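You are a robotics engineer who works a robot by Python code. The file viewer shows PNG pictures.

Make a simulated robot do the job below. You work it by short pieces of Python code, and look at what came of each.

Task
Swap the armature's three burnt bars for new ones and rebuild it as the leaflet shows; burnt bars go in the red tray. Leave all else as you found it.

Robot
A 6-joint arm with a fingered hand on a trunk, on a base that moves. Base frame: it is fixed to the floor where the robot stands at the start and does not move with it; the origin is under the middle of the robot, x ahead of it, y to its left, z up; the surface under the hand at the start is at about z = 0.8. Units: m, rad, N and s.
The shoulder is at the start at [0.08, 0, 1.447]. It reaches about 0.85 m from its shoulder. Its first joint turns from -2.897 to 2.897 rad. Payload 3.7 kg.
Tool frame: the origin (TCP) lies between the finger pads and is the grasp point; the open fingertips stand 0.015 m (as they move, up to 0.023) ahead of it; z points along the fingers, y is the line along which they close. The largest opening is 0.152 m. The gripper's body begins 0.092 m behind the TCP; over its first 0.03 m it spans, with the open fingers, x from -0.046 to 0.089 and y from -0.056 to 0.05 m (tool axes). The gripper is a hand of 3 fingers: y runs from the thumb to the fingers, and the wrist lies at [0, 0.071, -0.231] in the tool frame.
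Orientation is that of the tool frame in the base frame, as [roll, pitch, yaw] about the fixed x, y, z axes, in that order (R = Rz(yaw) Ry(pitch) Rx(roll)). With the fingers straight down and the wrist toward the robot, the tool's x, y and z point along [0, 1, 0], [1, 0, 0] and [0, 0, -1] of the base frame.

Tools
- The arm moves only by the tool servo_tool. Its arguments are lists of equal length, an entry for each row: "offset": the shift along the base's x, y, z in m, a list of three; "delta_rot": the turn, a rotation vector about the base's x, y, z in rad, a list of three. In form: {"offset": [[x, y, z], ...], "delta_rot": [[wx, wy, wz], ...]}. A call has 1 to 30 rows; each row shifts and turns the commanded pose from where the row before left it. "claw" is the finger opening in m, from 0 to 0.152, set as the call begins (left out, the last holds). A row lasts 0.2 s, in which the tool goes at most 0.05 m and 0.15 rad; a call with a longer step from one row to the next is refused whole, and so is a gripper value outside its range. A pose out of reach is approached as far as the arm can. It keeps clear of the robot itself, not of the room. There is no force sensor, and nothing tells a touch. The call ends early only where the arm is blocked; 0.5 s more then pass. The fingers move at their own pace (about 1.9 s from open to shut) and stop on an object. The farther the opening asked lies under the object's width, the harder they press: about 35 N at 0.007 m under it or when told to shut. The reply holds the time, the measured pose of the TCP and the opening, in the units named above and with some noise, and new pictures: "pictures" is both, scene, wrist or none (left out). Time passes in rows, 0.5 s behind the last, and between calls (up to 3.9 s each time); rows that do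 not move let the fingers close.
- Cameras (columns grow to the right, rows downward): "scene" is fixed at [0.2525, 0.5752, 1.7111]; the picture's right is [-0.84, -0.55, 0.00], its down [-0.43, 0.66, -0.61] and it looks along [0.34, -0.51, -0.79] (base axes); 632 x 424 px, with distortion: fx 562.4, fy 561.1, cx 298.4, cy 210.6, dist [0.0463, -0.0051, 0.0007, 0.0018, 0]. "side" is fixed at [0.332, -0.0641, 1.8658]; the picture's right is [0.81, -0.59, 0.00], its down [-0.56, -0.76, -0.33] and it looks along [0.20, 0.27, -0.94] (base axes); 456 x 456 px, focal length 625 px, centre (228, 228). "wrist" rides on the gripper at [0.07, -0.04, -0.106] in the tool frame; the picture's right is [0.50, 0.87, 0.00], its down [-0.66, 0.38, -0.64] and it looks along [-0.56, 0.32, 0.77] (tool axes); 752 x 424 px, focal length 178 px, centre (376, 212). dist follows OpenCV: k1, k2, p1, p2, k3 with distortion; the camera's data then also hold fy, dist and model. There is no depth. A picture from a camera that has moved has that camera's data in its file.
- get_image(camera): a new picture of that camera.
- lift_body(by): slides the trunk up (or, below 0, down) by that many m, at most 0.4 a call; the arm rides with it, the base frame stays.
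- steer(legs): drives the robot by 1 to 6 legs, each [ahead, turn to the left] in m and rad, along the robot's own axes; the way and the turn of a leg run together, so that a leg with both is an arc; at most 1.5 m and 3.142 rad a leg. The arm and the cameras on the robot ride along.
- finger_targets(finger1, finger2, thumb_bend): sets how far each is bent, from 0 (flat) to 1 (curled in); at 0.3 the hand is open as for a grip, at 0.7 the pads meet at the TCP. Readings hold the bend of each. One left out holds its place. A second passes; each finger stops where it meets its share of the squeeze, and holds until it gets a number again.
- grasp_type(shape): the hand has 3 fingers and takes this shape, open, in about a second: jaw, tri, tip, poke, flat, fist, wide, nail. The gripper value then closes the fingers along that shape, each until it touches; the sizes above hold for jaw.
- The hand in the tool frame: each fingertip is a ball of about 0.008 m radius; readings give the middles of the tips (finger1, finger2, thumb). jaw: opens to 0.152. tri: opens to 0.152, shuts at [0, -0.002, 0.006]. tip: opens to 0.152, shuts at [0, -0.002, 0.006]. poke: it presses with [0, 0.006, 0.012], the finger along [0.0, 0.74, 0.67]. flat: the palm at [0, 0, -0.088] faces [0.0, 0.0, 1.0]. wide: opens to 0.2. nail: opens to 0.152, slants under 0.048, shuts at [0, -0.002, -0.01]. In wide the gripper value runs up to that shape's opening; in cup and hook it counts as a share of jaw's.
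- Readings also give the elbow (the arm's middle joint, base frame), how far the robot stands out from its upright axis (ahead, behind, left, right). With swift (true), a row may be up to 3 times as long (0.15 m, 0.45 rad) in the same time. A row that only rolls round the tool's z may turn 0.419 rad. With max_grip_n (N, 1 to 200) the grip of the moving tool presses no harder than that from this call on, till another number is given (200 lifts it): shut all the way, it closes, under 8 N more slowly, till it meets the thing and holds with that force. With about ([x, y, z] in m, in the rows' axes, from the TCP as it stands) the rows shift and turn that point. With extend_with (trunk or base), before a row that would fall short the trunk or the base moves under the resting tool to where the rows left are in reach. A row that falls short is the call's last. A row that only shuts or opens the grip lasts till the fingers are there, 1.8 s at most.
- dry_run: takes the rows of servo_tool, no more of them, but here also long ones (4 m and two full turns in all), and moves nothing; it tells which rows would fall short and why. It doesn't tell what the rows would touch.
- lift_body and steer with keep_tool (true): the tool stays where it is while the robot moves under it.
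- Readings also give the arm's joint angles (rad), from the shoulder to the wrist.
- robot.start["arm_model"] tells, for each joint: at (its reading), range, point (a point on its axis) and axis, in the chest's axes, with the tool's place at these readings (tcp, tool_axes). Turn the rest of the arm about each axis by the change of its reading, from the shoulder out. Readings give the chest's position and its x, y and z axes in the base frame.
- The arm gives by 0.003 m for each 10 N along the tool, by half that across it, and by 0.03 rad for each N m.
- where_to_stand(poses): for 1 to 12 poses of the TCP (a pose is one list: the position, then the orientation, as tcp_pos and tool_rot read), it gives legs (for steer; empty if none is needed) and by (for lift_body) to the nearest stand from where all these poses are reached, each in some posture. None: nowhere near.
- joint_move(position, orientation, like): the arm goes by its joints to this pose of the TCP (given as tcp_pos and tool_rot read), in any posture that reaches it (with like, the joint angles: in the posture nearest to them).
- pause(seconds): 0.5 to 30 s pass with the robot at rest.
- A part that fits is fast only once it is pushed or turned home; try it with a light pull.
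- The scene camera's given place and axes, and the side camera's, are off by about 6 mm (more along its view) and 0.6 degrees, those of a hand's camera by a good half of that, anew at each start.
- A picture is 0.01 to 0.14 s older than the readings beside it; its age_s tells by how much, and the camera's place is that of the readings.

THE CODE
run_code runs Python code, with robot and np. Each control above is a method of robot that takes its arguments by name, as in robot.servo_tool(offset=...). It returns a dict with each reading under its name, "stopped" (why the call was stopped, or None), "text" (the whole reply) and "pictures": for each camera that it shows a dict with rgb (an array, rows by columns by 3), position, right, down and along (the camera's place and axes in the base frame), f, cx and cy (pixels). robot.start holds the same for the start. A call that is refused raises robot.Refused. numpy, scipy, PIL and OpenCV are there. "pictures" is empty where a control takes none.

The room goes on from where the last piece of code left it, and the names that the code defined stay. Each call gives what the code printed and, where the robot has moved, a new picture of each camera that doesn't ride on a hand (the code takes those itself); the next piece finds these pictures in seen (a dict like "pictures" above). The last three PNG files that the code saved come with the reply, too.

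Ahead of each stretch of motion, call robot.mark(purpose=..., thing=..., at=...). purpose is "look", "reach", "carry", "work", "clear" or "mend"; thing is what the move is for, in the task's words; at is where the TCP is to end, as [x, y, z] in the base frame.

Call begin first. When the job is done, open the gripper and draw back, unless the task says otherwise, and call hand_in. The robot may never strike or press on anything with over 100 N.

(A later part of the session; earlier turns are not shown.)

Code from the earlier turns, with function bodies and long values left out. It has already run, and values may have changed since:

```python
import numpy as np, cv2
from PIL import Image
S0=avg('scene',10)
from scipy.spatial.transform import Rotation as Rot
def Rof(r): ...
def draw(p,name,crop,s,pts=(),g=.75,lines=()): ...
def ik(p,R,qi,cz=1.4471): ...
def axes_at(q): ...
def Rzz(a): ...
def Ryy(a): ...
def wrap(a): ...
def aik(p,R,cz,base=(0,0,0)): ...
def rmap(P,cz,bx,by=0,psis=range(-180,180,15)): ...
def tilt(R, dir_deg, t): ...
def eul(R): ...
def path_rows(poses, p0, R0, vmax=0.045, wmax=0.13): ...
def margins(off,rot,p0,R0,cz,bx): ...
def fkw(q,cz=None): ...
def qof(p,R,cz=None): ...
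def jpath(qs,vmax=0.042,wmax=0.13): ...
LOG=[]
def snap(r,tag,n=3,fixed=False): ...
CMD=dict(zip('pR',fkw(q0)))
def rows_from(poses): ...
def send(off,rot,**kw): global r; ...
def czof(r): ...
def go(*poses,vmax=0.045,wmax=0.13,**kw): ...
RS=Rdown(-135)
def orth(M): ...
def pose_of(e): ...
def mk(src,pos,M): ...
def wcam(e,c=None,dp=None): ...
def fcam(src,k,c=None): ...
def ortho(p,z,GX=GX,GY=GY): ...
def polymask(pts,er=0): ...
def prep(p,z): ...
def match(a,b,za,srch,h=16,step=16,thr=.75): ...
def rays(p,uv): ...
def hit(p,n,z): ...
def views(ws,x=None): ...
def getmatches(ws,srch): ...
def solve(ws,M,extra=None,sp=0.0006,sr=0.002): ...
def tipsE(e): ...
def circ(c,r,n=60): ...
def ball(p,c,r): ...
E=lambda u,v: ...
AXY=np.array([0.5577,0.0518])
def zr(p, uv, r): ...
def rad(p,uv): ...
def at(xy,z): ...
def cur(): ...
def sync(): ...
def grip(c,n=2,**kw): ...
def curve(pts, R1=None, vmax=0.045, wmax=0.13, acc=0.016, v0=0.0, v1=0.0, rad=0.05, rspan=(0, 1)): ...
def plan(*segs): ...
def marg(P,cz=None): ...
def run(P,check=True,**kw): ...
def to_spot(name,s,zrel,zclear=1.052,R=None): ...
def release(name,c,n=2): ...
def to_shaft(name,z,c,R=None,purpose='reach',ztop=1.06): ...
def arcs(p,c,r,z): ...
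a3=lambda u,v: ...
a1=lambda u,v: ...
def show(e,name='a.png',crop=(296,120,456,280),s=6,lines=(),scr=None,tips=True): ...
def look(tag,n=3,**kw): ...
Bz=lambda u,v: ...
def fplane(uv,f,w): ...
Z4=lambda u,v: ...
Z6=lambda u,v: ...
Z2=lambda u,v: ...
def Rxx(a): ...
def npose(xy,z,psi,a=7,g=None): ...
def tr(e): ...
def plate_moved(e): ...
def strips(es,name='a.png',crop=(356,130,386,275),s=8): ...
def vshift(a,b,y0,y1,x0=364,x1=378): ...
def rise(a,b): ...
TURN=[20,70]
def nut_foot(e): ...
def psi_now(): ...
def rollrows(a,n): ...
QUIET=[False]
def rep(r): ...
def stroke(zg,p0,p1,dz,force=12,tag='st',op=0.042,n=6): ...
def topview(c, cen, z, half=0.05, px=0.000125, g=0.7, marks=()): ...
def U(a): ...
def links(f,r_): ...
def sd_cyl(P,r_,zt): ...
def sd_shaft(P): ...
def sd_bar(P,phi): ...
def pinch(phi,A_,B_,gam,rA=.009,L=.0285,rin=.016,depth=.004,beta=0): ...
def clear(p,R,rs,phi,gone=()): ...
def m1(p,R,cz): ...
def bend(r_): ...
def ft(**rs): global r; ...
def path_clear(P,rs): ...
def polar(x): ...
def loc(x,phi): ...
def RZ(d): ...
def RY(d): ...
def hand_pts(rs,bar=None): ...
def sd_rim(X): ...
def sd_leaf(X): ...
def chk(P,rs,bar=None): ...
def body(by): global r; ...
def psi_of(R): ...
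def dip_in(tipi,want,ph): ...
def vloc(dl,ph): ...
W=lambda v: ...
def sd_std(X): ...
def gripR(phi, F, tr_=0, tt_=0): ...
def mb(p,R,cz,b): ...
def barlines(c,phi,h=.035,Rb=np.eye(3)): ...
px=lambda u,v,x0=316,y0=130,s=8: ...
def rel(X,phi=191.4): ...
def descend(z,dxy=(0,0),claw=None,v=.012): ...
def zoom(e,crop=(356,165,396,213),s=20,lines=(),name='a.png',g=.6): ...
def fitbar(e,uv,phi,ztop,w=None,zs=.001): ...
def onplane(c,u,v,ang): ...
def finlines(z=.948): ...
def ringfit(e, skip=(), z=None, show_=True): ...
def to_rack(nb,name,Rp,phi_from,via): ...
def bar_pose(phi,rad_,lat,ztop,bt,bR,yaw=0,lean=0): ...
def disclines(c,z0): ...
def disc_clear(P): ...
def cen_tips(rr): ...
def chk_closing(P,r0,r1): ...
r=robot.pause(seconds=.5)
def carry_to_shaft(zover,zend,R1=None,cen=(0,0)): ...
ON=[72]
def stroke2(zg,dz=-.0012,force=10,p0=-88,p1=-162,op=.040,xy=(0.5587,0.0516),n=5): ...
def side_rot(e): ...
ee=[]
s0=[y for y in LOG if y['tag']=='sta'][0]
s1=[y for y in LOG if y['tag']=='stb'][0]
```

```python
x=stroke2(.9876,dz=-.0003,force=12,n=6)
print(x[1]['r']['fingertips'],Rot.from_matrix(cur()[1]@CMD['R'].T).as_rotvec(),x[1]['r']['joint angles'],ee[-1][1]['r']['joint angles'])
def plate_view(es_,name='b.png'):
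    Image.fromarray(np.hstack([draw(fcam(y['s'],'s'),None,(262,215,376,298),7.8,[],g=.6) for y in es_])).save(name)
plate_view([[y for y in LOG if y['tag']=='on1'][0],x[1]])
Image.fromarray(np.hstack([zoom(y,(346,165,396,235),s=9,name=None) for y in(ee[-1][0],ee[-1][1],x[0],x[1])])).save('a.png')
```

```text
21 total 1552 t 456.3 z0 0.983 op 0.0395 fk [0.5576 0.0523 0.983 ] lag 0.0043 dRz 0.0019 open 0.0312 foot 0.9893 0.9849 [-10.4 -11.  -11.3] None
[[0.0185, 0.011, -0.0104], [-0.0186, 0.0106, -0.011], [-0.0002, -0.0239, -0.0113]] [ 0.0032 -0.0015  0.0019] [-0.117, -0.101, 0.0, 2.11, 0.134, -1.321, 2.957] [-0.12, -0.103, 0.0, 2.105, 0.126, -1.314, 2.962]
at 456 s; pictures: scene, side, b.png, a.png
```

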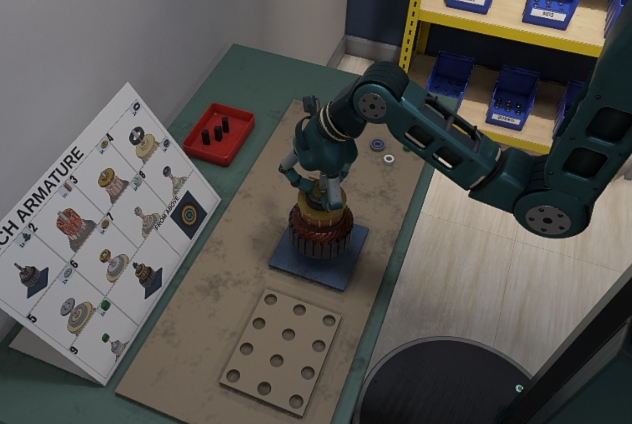

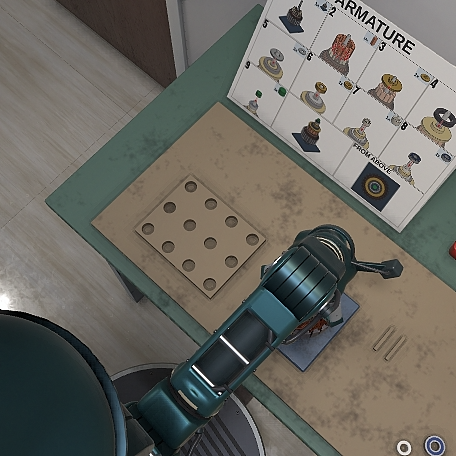

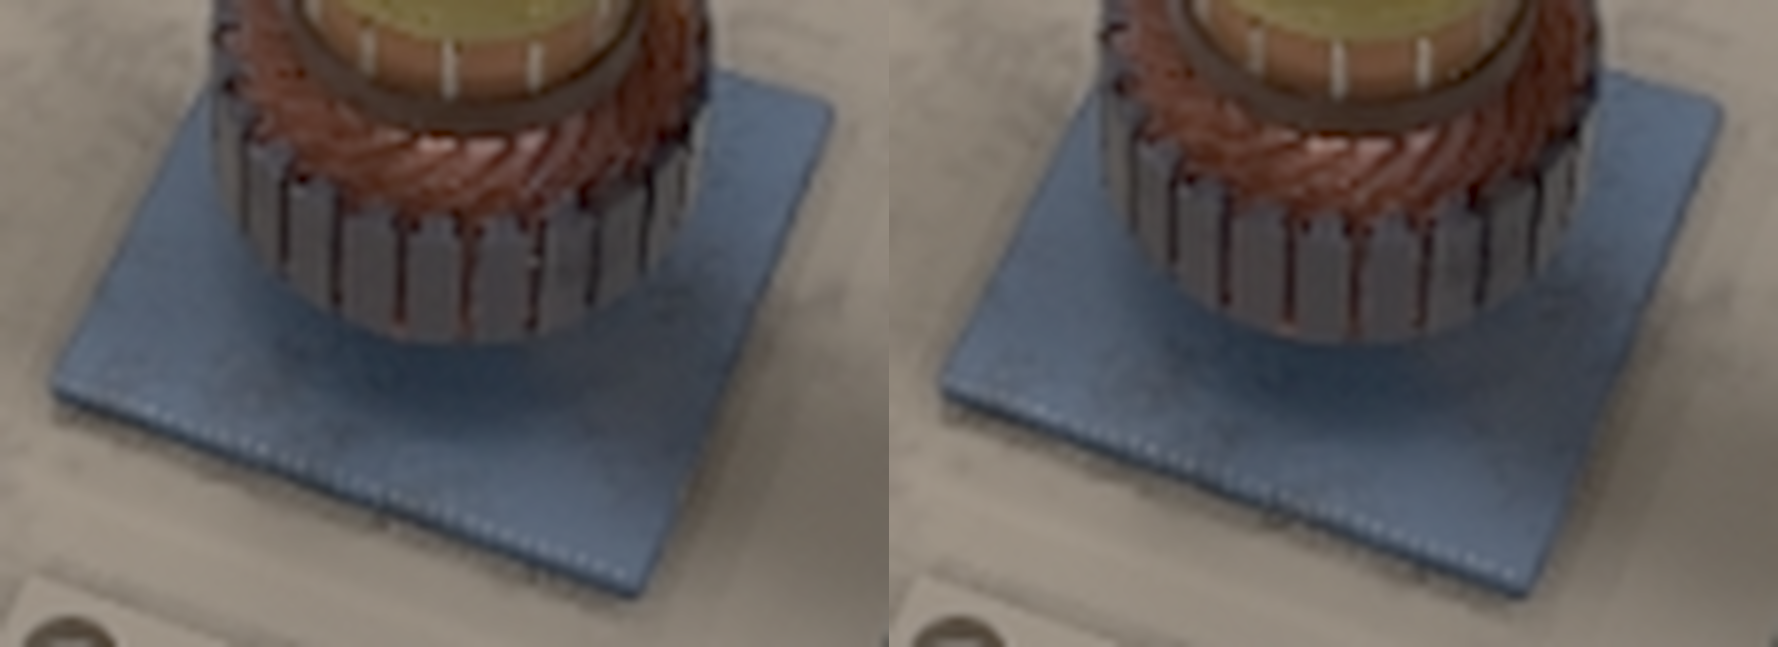

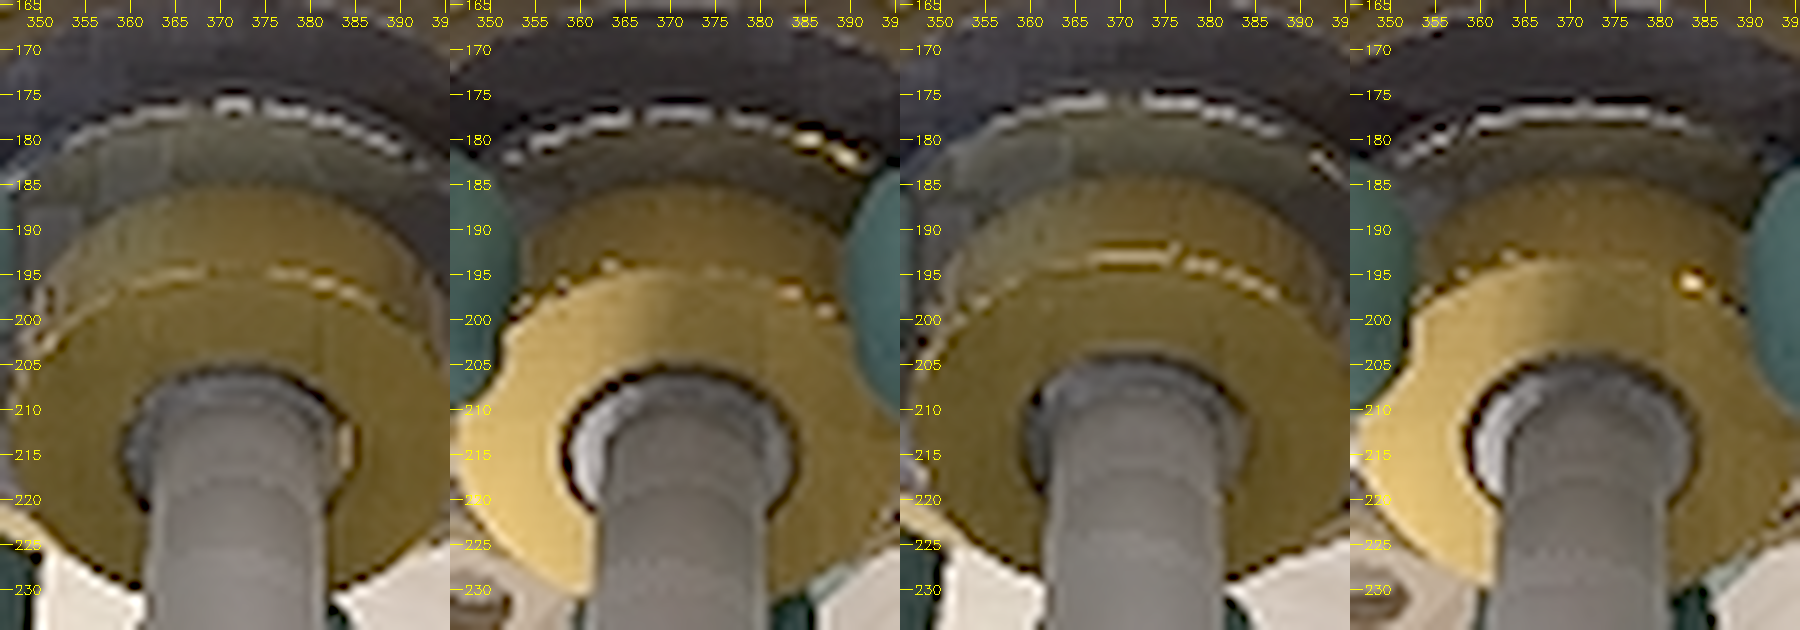

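```python
def dRz(): return round(float(Rot.from_matrix(cur()[1]@CMD['R'].T).as_rotvec()[2]),4)
def dRr(): return round(float(Rot.from_matrix(Rof(r)@CMD['R'].T).as_rotvec()[2]),4)
o,w=rollrows(-100-psi_now(),4)
send([[0,0,.0003],[0,0,0]]+o,[[0,0,0]]*2+w,claw=.040)
print('free',dRz(),dRr())
o,w=rollrows(-14,2)
send([[0,0,0]]+o,[[0,0,0]]+w,claw=0.0,max_grip_n=24)
ea=snap(r,'tight1',5,fixed=True);print('after 14 deg',dRz(),dRr(),r['fingertips'],nut_foot(ea))
plate_view([[y for y in LOG if y['tag']=='on1'][0],ea])
```

```text
t 458.6 cmd [0.5587 0.0516 0.9876] read [0.5579 0.0523 0.9842] fk [0.557  0.0516 0.9842] dR [ 0.0044 -0.0043  0.0048] open 0.0401 bend [0.65, 0.64, 0.51] cz 1.477
free 0.0048 0.0095
t 460.1 cmd [0.5587 0.0516 0.9876] read [0.558  0.0524 0.9841] fk [0.557  0.0524 0.9834] dR [0.0055 0.0024 0.0036] open 0.0293 bend [0.69, 0.7, 0.53] cz 1.477
after 14 deg 0.0036 0.0029 [[0.0189, 0.0105, -0.0104], [-0.0189, 0.0104, -0.0116], [-0.0007, -0.0222, -0.0107]] 0.9855138071251656
at 460 s; pictures: scene, side, b.png
```

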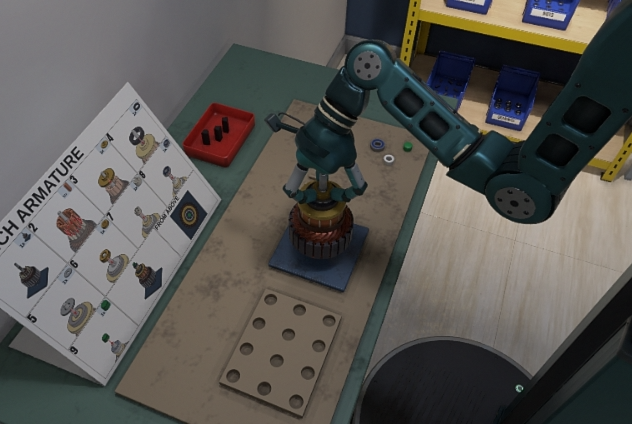

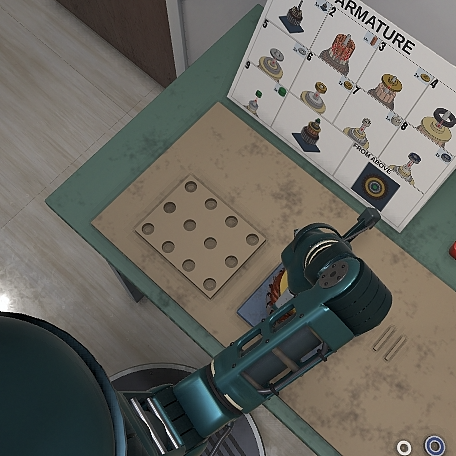

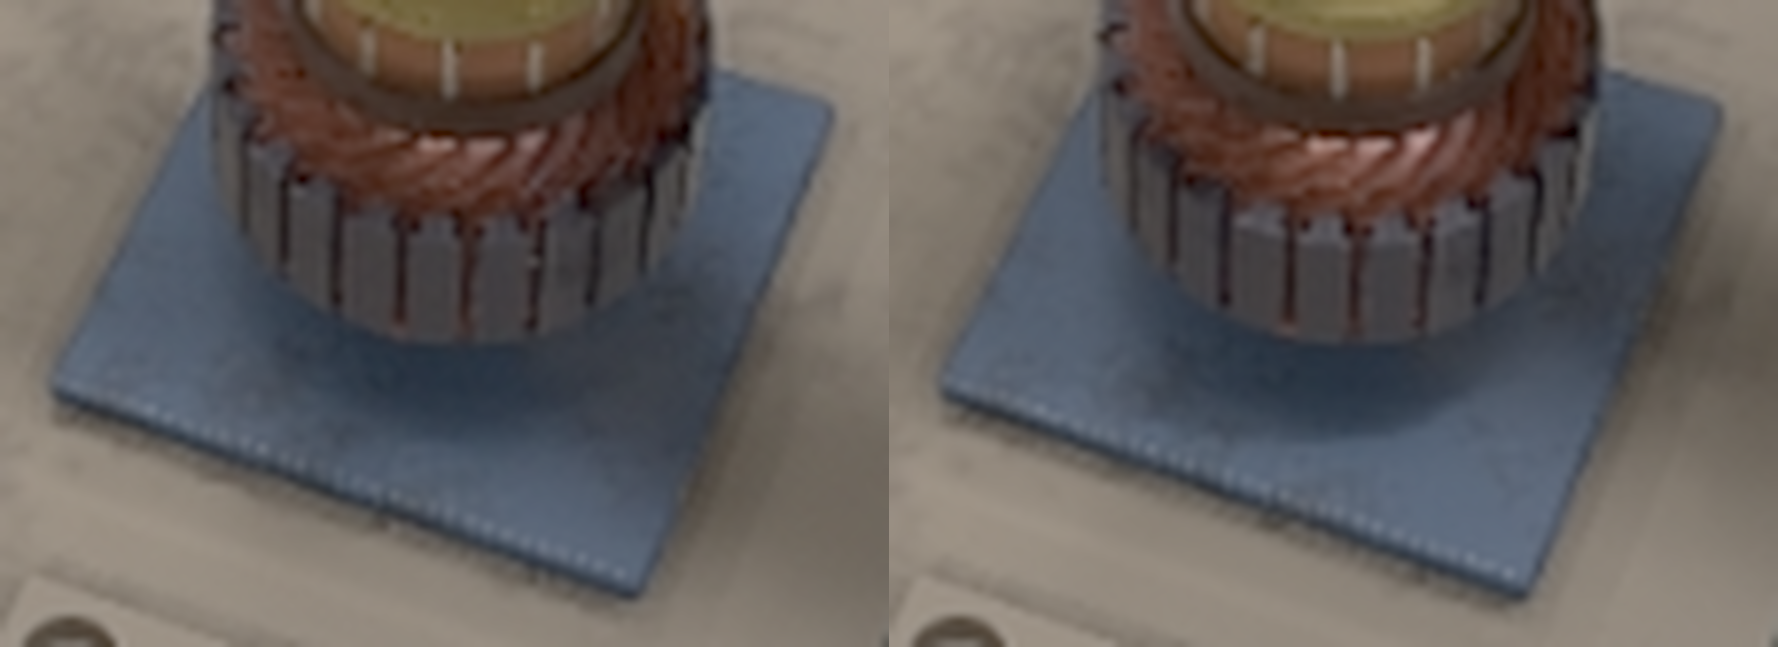

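```python
o,w=rollrows(-5,1);send(o,w)
eb=snap(r,'tight2',8);print(dRz(),dRr(),r['fingertips'])
o,w=rollrows(-15,2);send(o,w)
ec=snap(r,'tight3',8,fixed=True);print(dRz(),dRr(),r['fingertips'])
def enh(y,crop=(346,180,398,232),s=11):
    im=y['w']['f32'][crop[1]:crop[3],crop[0]:crop[2]].astype(np.float32).mean(2);im=im/cv2.GaussianBlur(im,(0,0),2.5)
    return np.clip(128+(cv2.resize(im,None,fx=s,fy=s,interpolation=cv2.INTER_LANCZOS4)-1)*700,0,255).astype(np.uint8)
Image.fromarray(np.hstack([enh(y) for y in(ea,eb,ec)])).save('a.png')
```

```text
t 461.5 cmd [0.5587 0.0516 0.9876] read [0.5579 0.0525 0.984 ] fk [0.5573 0.0519 0.9838] dR [-0.0007 -0.0038  0.0012] open 0.0288 bend [0.69, 0.7, 0.53] cz 1.477
0.0012 0.0021 [[0.0189, 0.0105, -0.0104], [-0.0187, 0.0115, -0.011], [-0.0007, -0.0222, -0.0107]]
t 462.4 cmd [0.5587 0.0516 0.9876] read [0.5578 0.0528 0.9838] fk [0.5569 0.052  0.9833] dR [ 0.0022  0.0009 -0.0006] open 0.029 bend [0.69, 0.7, 0.53] cz 1.477
-0.0006 -0.0001 [[0.0189, 0.0105, -0.0104], [-0.0188, 0.0116, -0.0106], [-0.0007, -0.0222, -0.0107]]
at 462 s; pictures: scene, side, a.png
```

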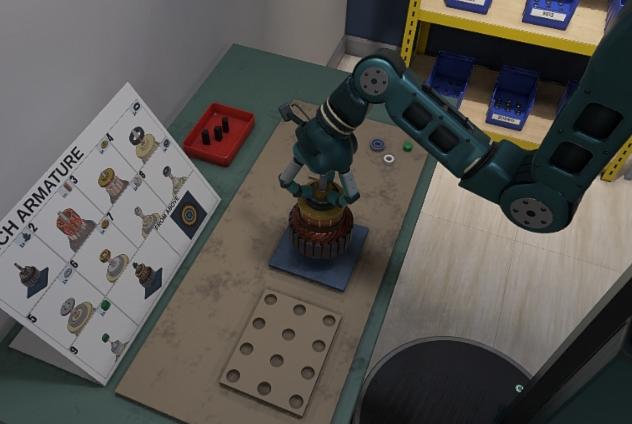

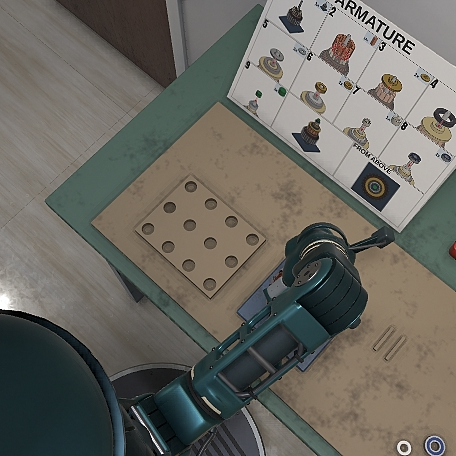

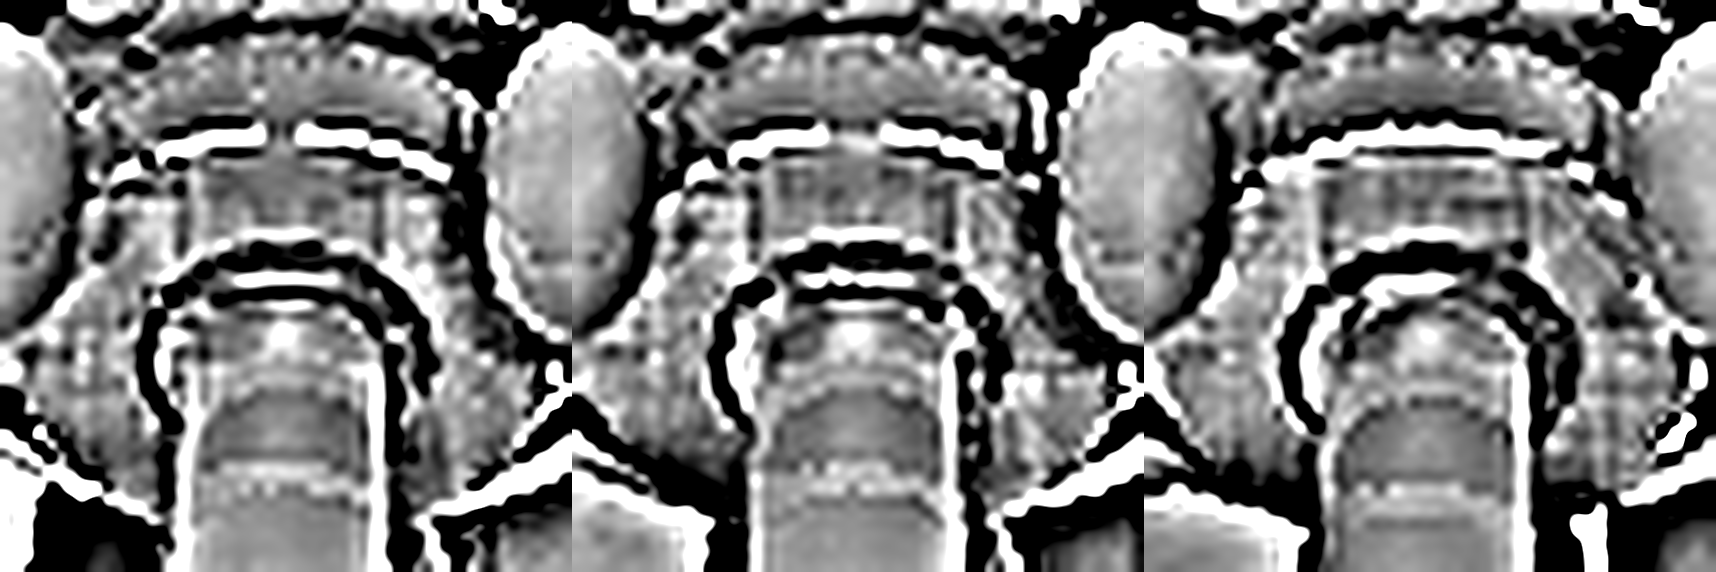

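```python
def turn_step(a):
    QUIET[0]=True
    o,w=rollrows(-a,2);send(o,w);QUIET[0]=False;ON.append(a)
    y=snap(r,'tight',3,fixed=True);print('psi',round(psi_now()),'total',sum(ON),'dRz',dRz(),dRr(),'fk',cur()[0],'open',r['opening'],'foot',round(nut_foot(y),4),r['stopped']);return y
ON.append(34)
y=turn_step(27)
if max(dRz(),dRr())<.009:
    o,w=rollrows(-88-psi_now(),4)
    send([[0,0,-.0003],[0,0,0]]+o,[[0,0,0]]*2+w,claw=.040);print('free',dRz(),dRr())
    o,w=rollrows(-24,2);send([[0,0,0]]+o,[[0,0,0]]+w,claw=0.0,max_grip_n=24);ON.append(24)
    y=snap(r,'tight',3,fixed=True);print('dRz',dRz(),dRr())
    for k in range(2):
        if dRz()>.010: break
        y=turn_step(25)
plate_view([[v for v in LOG if v['tag']=='on1'][0],y])
```

```text
psi -161 total 1613 dRz 0.0013 0.0022 fk [0.557  0.0525 0.9829] open 0.029 foot 0.9853 None
t 465.8 cmd [0.5587 0.0516 0.9873] read [0.5593 0.0524 0.9825] fk [0.5584 0.0518 0.9833] dR [-0.0001 -0.0078  0.0027] open 0.039 bend [0.65, 0.65, 0.51] cz 1.477
free 0.0027 0.0011
t 467.9 cmd [0.5587 0.0516 0.9873] read [0.5577 0.052  0.9822] fk [0.5564 0.0509 0.9817] dR [0.0001 0.0033 0.0059] open 0.0291 bend [0.69, 0.7, 0.53] cz 1.477
dRz 0.0059 0.007
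psi -137 total 1662 dRz 0.0143 0.0143 fk [0.5566 0.0516 0.9818] open 0.0288 foot 0.9848 None
at 469 s; pictures: scene, side, b.png
```

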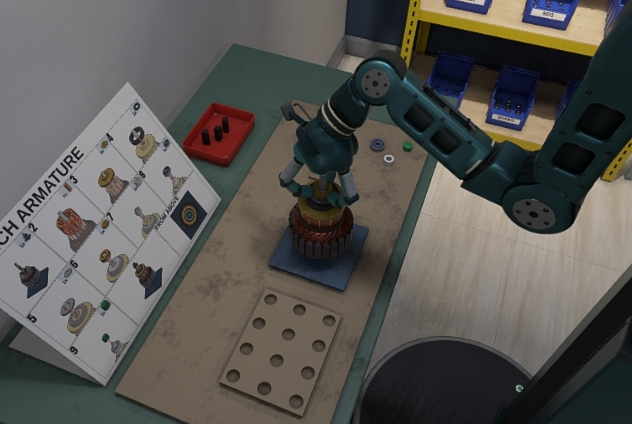

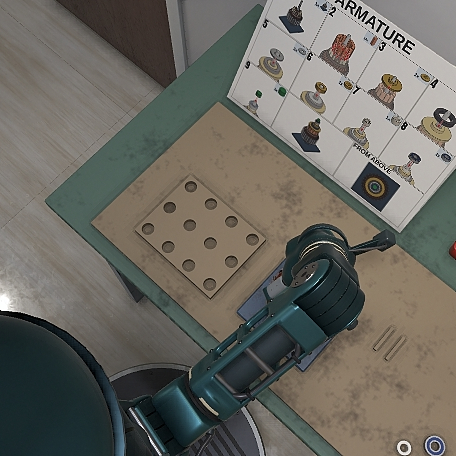

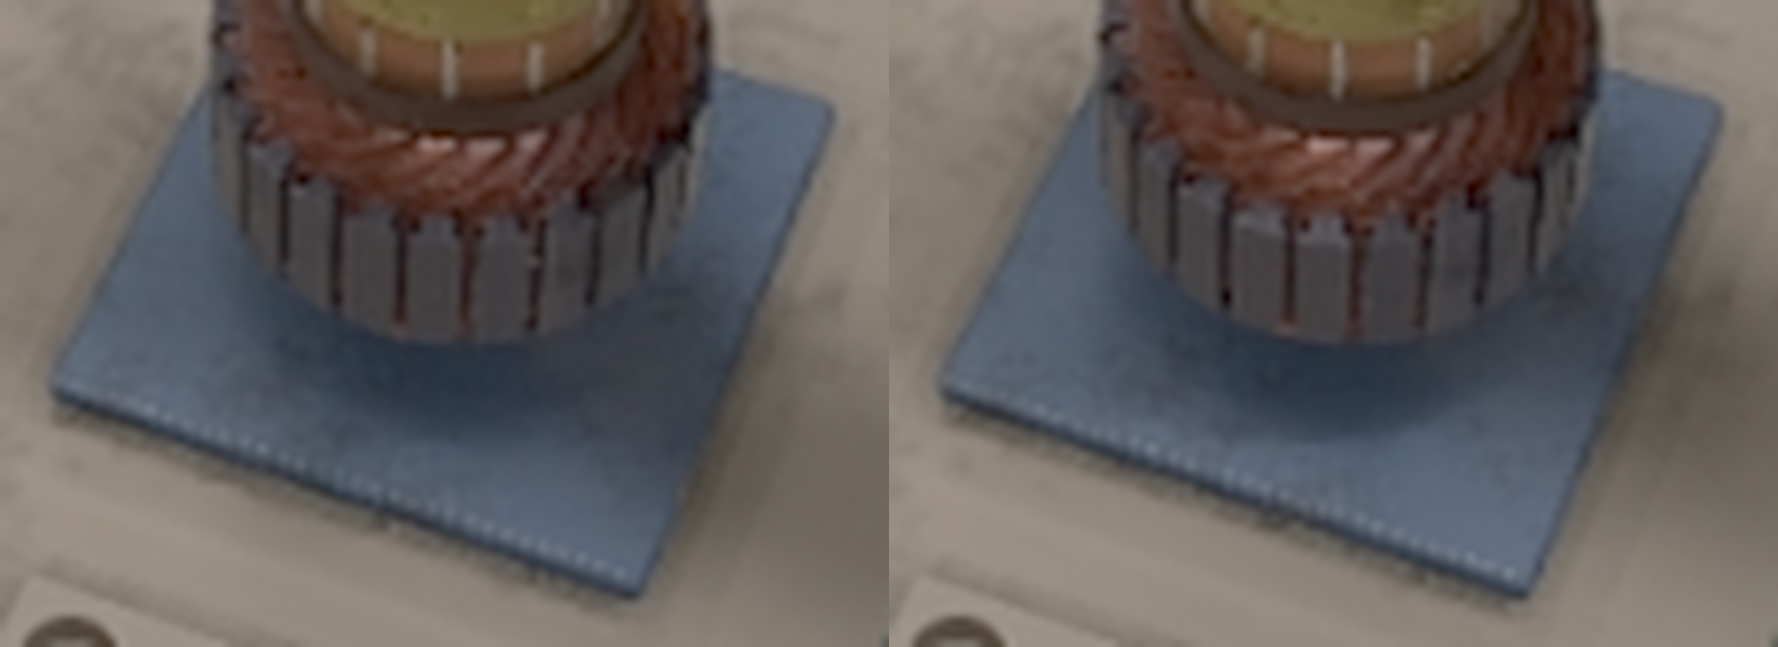

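```python
y=turn_step(20)
print(r['fingertips'])
plate_view([[v for v in LOG if v['tag']=='on1'][0],y])
Image.fromarray(np.hstack([zoom(v,(346,165,396,235),s=12,name=None) for v in(s0,y)])).save('a.png')
```

```text
psi -157 total 1682 dRz 0.0136 0.0124 fk [0.5569 0.052  0.9824] open 0.0279 foot 0.9848 None
[[0.0182, 0.0106, -0.0104], [-0.019, 0.0114, -0.0107], [-0.0003, -0.0231, -0.0109]]
at 470 s; pictures: scene, side, b.png, a.png
```

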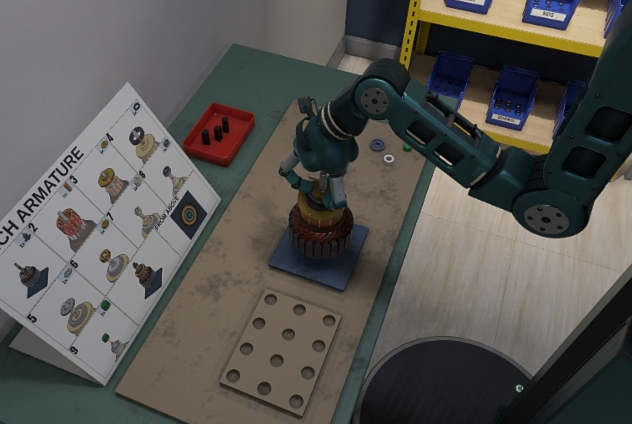

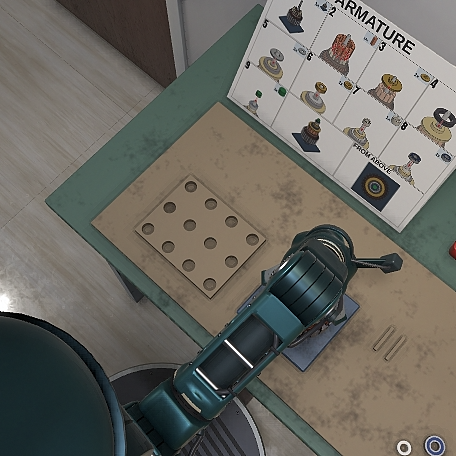

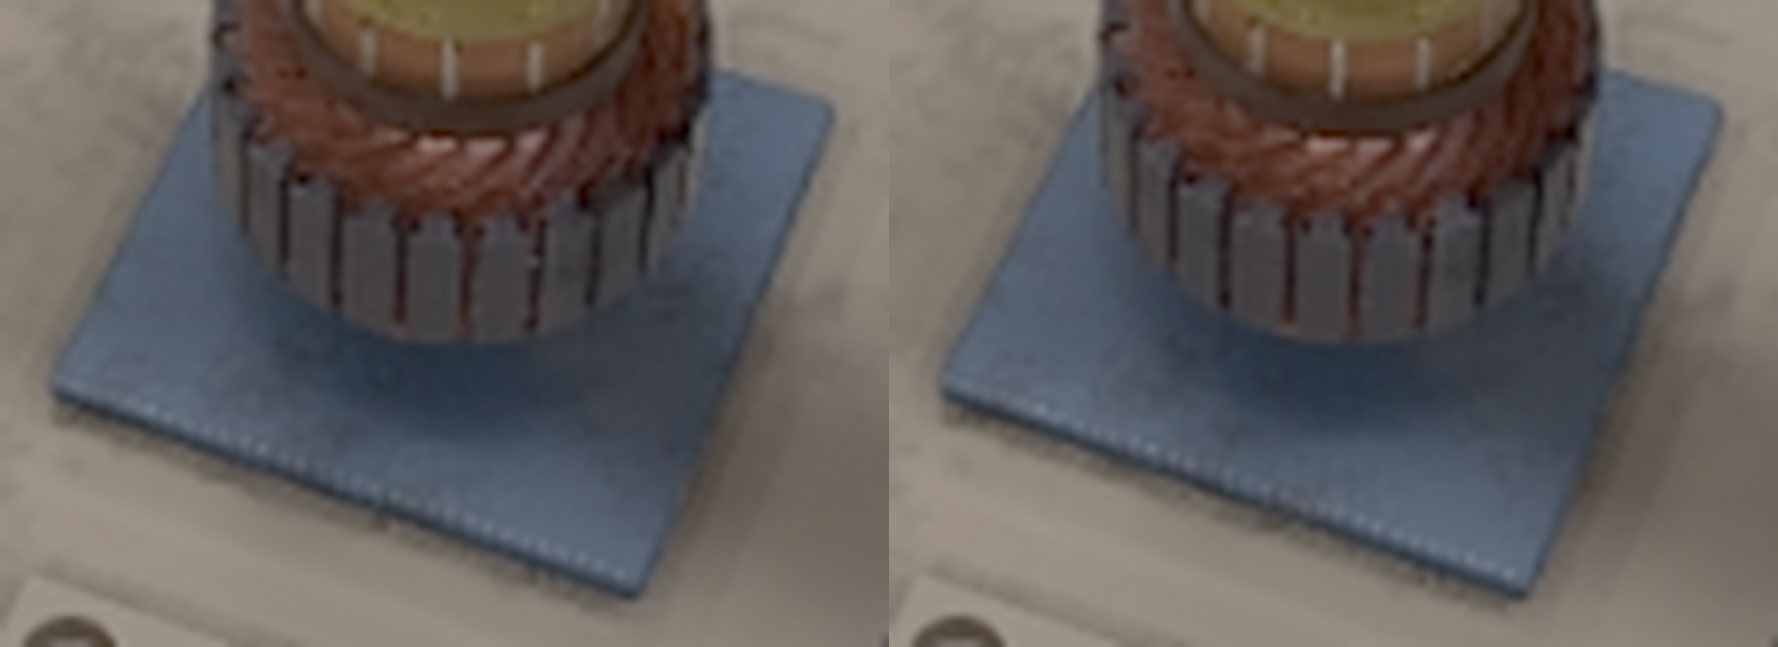

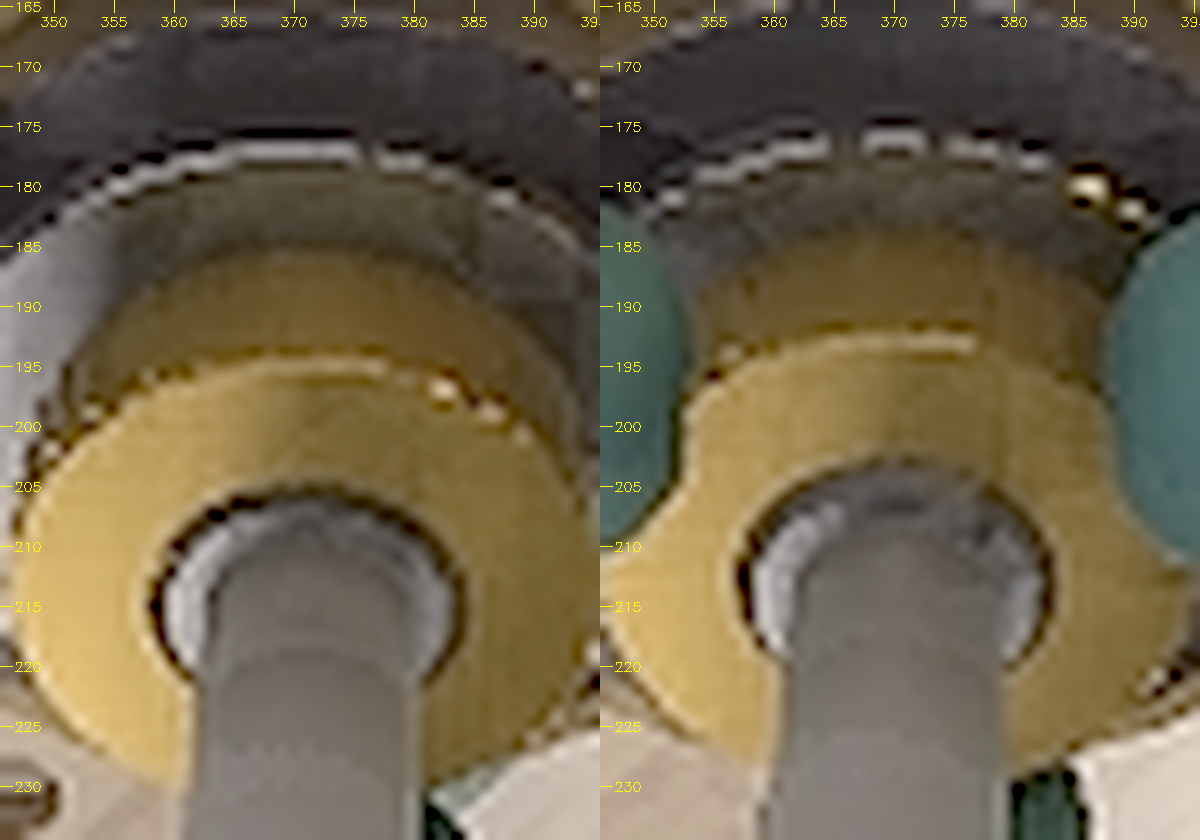

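```python
print([(i,x['tag'],round(x['r']['clock']),round(psi_of(pose_of(x)[1])),round(pose_of(x)[0][2],4),x['r']['opening']) for i,x in enumerate(LOG) if 25<x['r']['clock']<100])
print(TURN)
```

```text
[(13, 'bear_grip', 25, -135, np.float64(1.0196), 0.0264), (14, 'bear_pull', 26, -135, np.float64(1.0291), 0.0271), (15, 'bear_rel', 32, -135, np.float64(0.8272), 0.0472), (16, 'sp_pre', 35, -135, np.float64(1.0075), 0.0425), (17, 'sp_grip', 36, -135, np.float64(1.0099), 0.0301), (18, 'sp_pull', 37, -135, np.float64(1.0251), 0.0178), (19, 'sp_rel', 43, -135, np.float64(0.8277), 0.0411), (20, 'col_pre', 46, -135, np.float64(0.9977), 0.0515), (21, 'col_grip', 48, -135, np.float64(0.9987), 0.031), (22, 'col_pull', 50, -135, np.float64(1.0098), 0.0258), (23, 'disc_pre', 52, -135, np.float64(0.9694), 0.1016), (24, 'disc_grip', 53, -135, np.float64(0.9678), 0.0883), (25, 'disc_pull', 54, -135, np.float64(0.9692), 0.0763), (26, 'disc_pull2', 55, -135, np.float64(0.9712), 0.0763), (27, 'nut_grip', 59, -160, np.float64(0.9987), 0.0249), (28, 'nut_t1', 61, -140, np.float64(0.9985), 0.0232), (29, 'nail1', 64, -160, np.float64(0.9969), 0.046), (30, 'nail1b', 64, -160, np.float64(0.9969), 0.046), (31, 'nail2', 65, -158, np.float64(0.9837), 0.0418), (32, 'nail3', 67, -158, np.float64(0.9843), 0.0289), (33, 'nail4', 69, -160, np.float64(0.9801), 0.0308), (34, 'nut_t2', 70, -138, np.float64(0.9799), 0.0306), (35, 'nut_t3', 72, -90, np.float64(0.9814), 0.0299), (36, 'nut_p1', 73, -90, np.float64(0.982), 0.0301), (37, 'sta', 75, -161, np.float64(0.9818), 0.0409), (38, 'stb', 79, -90, np.float64(0.9824), 0.029), (39, 'sta', 81, -161, np.float64(0.9827), 0.0411), (40, 'stb', 85, -89, np.float64(0.9843), 0.0281), (41, 'sta', 88, -161, np.float64(0.9831), 0.0411), (42, 'stb', 90, -89, np.float64(0.9845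), 0.0288), (43, 'sta', 93, -161, np.float64(0.9839), 0.0403), (44, 'stb', 96, -89, np.float64(0.9851), 0.0284), (45, 'sta', 99, -162, np.float64(0.9833), 0.0413)]
[20, 70, 71, 72, 72, 72, 74, 74, 74, 74, 74, 74, 74, 74, 74, 74, 74, 73, 73, 73, 73, 73, 73]
at 470 s; pictures: none, as the robot has not moved
```

```python
Image.fromarray(np.hstack([zoom(v,(346,165,396,235),s=11,name=None) for v in(LOG[31],LOG[33],y)])).save('a.png')
print([round(nut_foot(v),4) for v in (LOG[31],LOG[32],LOG[33],y)])
for i in range(5,21):
    x=LOG[i];p_,R_=pose_of(x);print(i,x['tag'],np.round(p_,4),x['r']['opening'],x['r']['fingertips'])
```

```text
[np.float64(0.9871), np.float64(0.9882), np.float64(0.9851), np.float64(0.9848)]
5 cap_grip [0.559  0.051  1.0351] 0.0146 [[0.011, 0.0065, 0.0065], [-0.0137, 0.0082, 0.0065], [0.0005, -0.0145, 0.0055]]
6 cap_pull [0.56   0.0511 1.0446] 0.0151 [[0.0092, 0.0057, 0.0052], [-0.0152, 0.0079, 0.0057], [0.0002, -0.014, 0.0045]]
7 cap_low [ 0.5387 -0.2798  0.8367] 0.0151 [[0.0092, 0.0057, 0.0052], [-0.0137, 0.0081, 0.0059], [0.0002, -0.014, 0.0045]]
8 cap_down [ 0.54   -0.2803  0.8282] 0.0151 [[0.0092, 0.0057, 0.0052], [-0.014, 0.0081, 0.0053], [0.0002, -0.014, 0.0045]]
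9 cap_down2 [ 0.5398 -0.28    0.8258] 0.0151 [[0.0092, 0.0057, 0.0052], [-0.014, 0.0081, 0.0053], [0.0002, -0.014, 0.0045]]
10 cap_down3 [ 0.5403 -0.2804  0.8251] 0.0152 [[0.0092, 0.0057, 0.0052], [-0.014, 0.0081, 0.0053], [0.0002, -0.014, 0.0045]]
11 cap_rel [ 0.5392 -0.279   0.8255] 0.0257 [[0.0147, 0.0095, 0.0053], [-0.0179, 0.0108, 0.0062], [0.0007, -0.0199, 0.0042]]
12 bear_pre [0.5568 0.0519 1.0196] 0.0475 [[0.028, 0.0159, 0.0067], [-0.029, 0.0161, 0.0064], [0.0003, -0.0325, 0.0064]]
13 bear_grip [0.5569 0.0518 1.0196] 0.0264 [[0.018, 0.0111, 0.0052], [-0.0182, 0.0097, 0.0056], [-0.001, -0.0224, 0.0057]]
14 bear_pull [0.5579 0.0524 1.0291] 0.0271 [[0.0181, 0.0098, 0.0065], [-0.0168, 0.0097, 0.0058], [-0.001, -0.0224, 0.0057]]
15 bear_rel [ 0.595  -0.249   0.8272] 0.0472 [[0.0279, 0.0165, 0.0061], [-0.0282, 0.016, 0.0057], [0.0002, -0.0327, 0.0065]]
16 sp_pre [0.5573 0.0508 1.0075] 0.0425 [[0.0246, 0.0159, 0.0058], [-0.0248, 0.0142, 0.006], [0.0009, -0.029, 0.0063]]
17 sp_grip [0.5582 0.0515 1.0099] 0.0301 [[0.0212, 0.0123, 0.0058], [-0.0216, 0.011, 0.006], [0.0004, -0.0223, 0.0072]]
18 sp_pull [0.5582 0.0517 1.0251] 0.0178 [[0.0141, 0.009, 0.0055], [-0.0152, 0.0092, 0.0055], [-0.0002, -0.0166, 0.0066]]
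19 sp_rel [ 0.5555 -0.2202  0.8277] 0.0411 [[0.024, 0.013, 0.0062], [-0.024, 0.0132, 0.0058], [0.0003, -0.0281, 0.006]]
20 col_pre [0.5573 0.052  0.9977] 0.0515 [[0.0287, 0.0175, 0.0061], [-0.0289, 0.0171, 0.0059], [-0.0003, -0.0331, 0.0062]]
at 470 s; pictures: a.png
```

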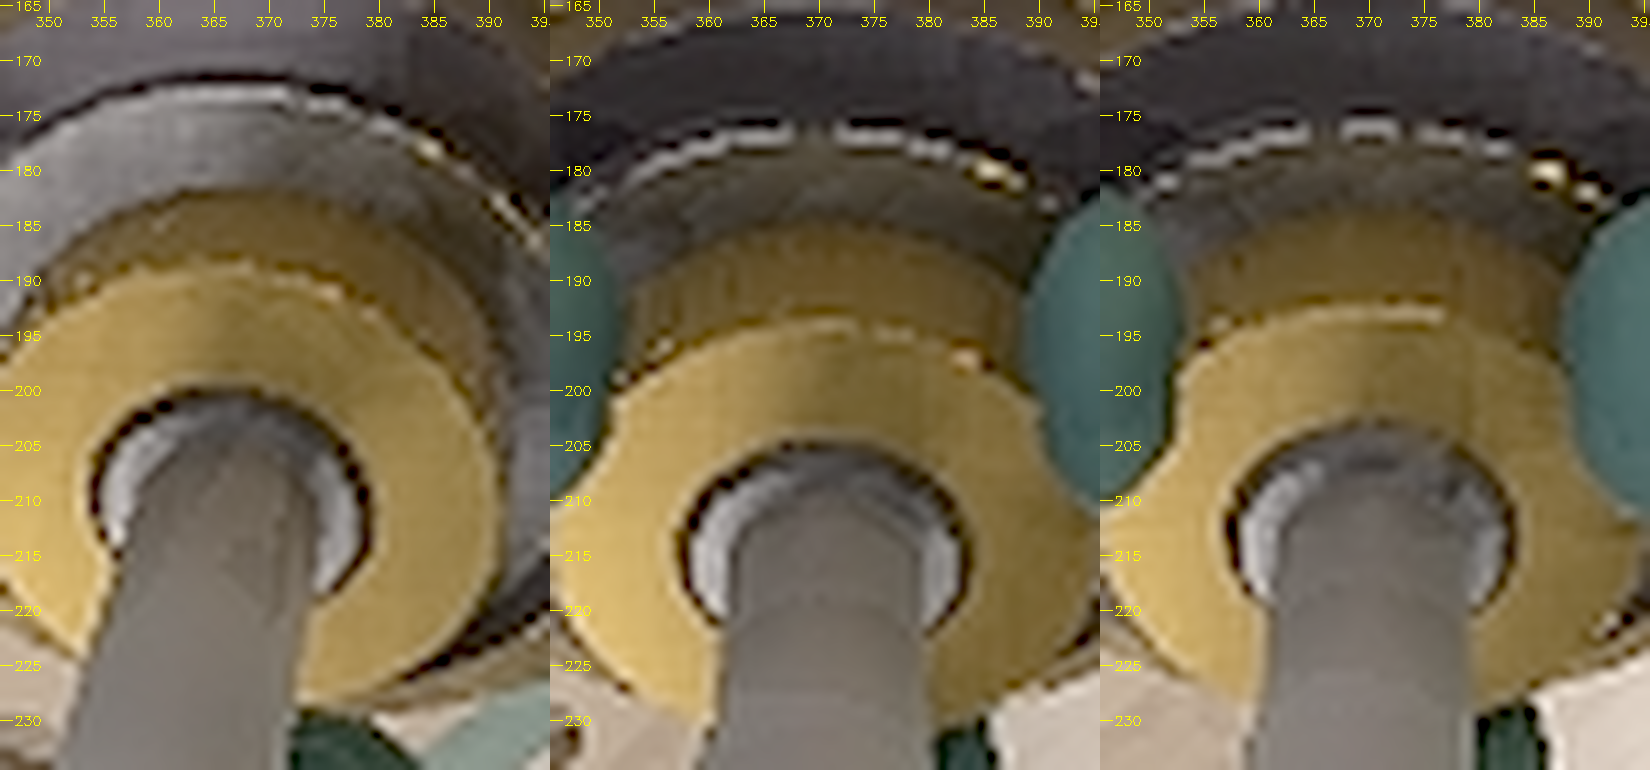

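```python
OFFS=np.array([-.0017,.0004,-.0040]);SP=np.array([0.5555,-0.2205])
def to_part(xy,name,op,z=.832,first=True):
    c0=CMD['p'].copy();a=xy-OFFS[:2]
    robot.mark(purpose='clear',thing=CUR[0],at=[float(c0[0]),float(c0[1]),1.045])
    grip(op,1)
    P=plan(dict(pts=[at(c0,1.062),((c0[0]+a[0])/2,-0.07,1.04),at(a,.92),at(a,z-OFFS[2])],R1=RS,rspan=(.2,.7),rad=.035,acc=.012))
    m=marg(P);print(len(P),m,[np.round(p_-at(AXY,0),3).tolist() for p_,_ in P[:7]])
    assert min(m)>.03
    robot.mark(purpose='reach',thing=name,at=[float(xy[0]),float(xy[1]),.812]);CUR[0]=name
    return run(P)
CUR=['knurled brass nut']
to_part(SP,'white spacer',.038)
e=snap(r,'sppre',4,fixed=True);print(r['fingertips'],cur()[0][:2]-SP,cur()[0]-CMD['p'])
show(e,'a.png',crop=(336,150,406,220),s=12,lines=[circ(at(SP,.8135),.011),circ(at(SP,.827),.011),circ(at(SP,.827),.007)])
```

```text
t 471.5 cmd [0.5587 0.0516 0.9873] read [0.5594 0.051  0.9829] fk [0.5573 0.052  0.983 ] dR [ 0.0015 -0.0026  0.0025] open 0.038 bend [0.65, 0.65, 0.51] cz 1.477
14 [0.14, 0.12, 0.1, 0.2, 0.31, 0.28, 0.27, 0.27, 0.27, 0.32, 0.43, 0.52, 0.59, 0.61] [[0.001, -0.0, 0.994], [0.001, -0.0, 1.013], [0.001, -0.003, 1.042], [0.001, -0.037, 1.055], [0.001, -0.08, 1.048], [0.0, -0.121, 1.036], [0.0, -0.158, 1.012]]
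t 474.7 cmd [ 0.5572 -0.2209  0.836 ] read [ 0.5574 -0.2196  0.8325] fk [ 0.556  -0.2204  0.8316] dR [0.0008 0.0022 0.0024] open 0.038 bend [0.65, 0.65, 0.51] cz 1.477
[[0.0225, 0.0134, -0.0091], [-0.0236, 0.0144, -0.0099], [0.0001, -0.0277, -0.0108]] [0.0005 0.0001] [-0.0012  0.0005 -0.0044]
at 475 s; pictures: scene, side, a.png
```

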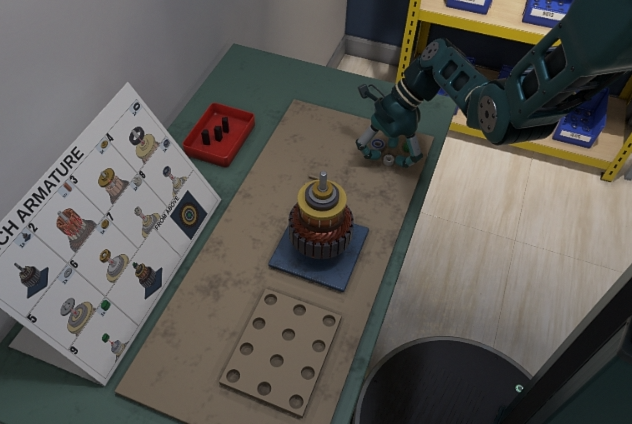

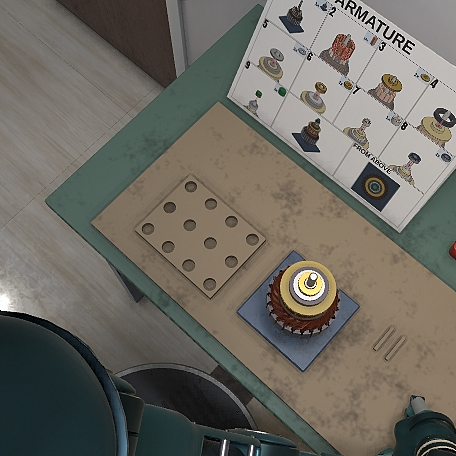

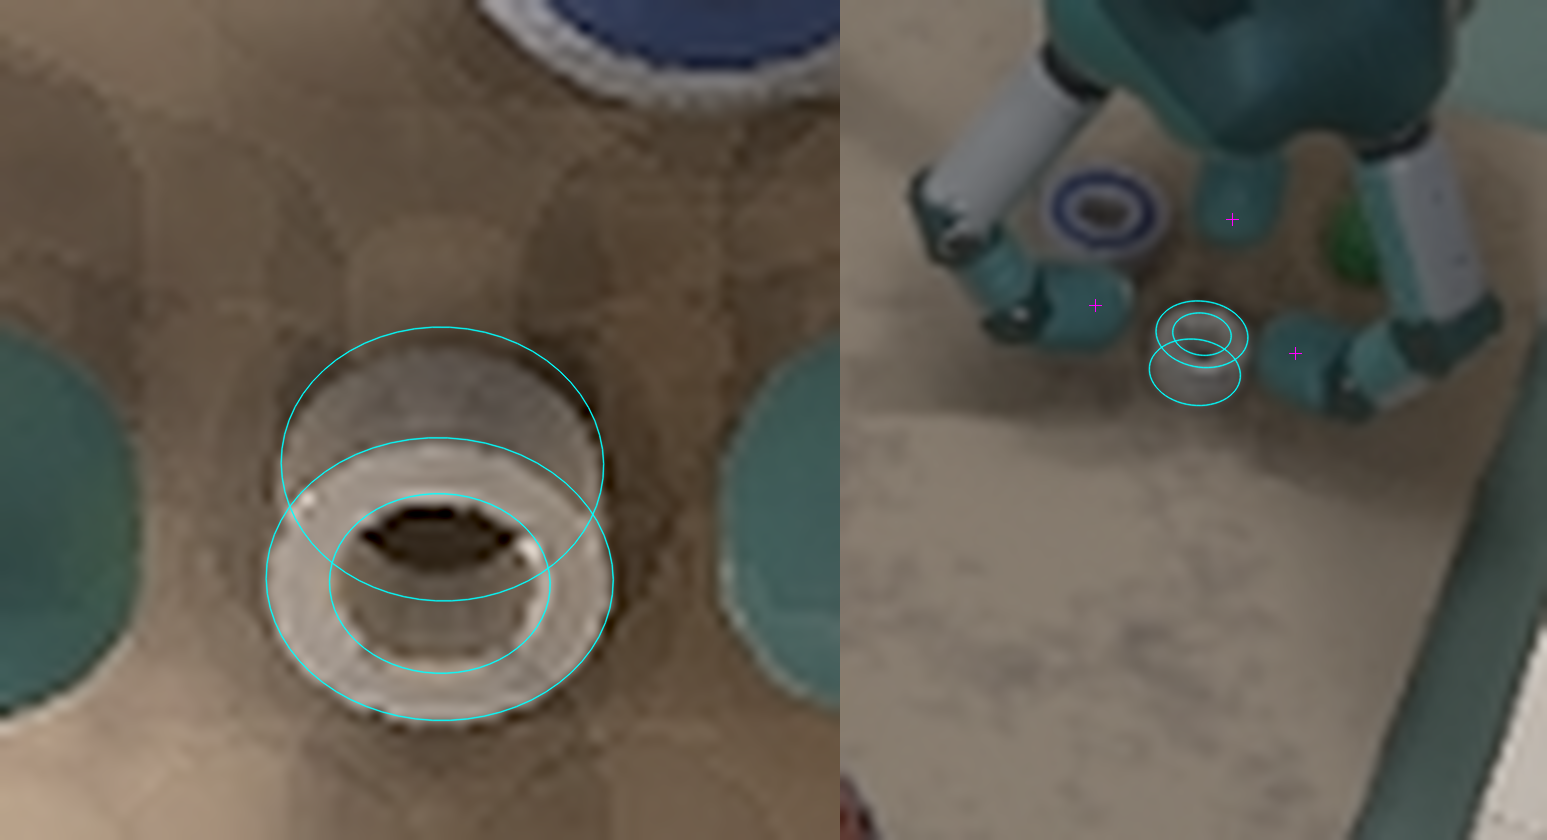

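```python
import inspect
robot.mark(purpose='reach',thing='white spacer',at=[0.555,-0.2203,0.812])
descend(.8115,(-.0008,.0001))
print(cur()[0])
grip(0.0,2,max_grip_n=10)
print(cur()[0],r['opening'],r['fingertips'],cen_tips(r))
e=snap(r,'spacer gripped',3,True);show(e,'a.png')
```

```text
t 475.7 cmd [ 0.5564 -0.2208  0.8159] read [ 0.556  -0.2204  0.8119] fk [ 0.5541 -0.2205  0.8111] dR [0.0016 0.0025 0.0013] open 0.038 bend [0.65, 0.65, 0.51] cz 1.477
[ 0.5541 -0.2205  0.8111]
t 477.4 cmd [ 0.5564 -0.2208  0.8159] read [ 0.5557 -0.2201  0.8118] fk [ 0.5542 -0.2206  0.8111] dR [0.0009 0.0018 0.0013] open 0.0186 bend [0.72, 0.72, 0.57] cz 1.477
[ 0.5542 -0.2206  0.8111] 0.0186 [[0.012, 0.0085, -0.0099], [-0.0148, 0.0081, -0.0115], [-0.0002, -0.0179, -0.0114]] [-0.0013 -0.0014  0.    ]
at 477 s; pictures: scene, side, a.png
```

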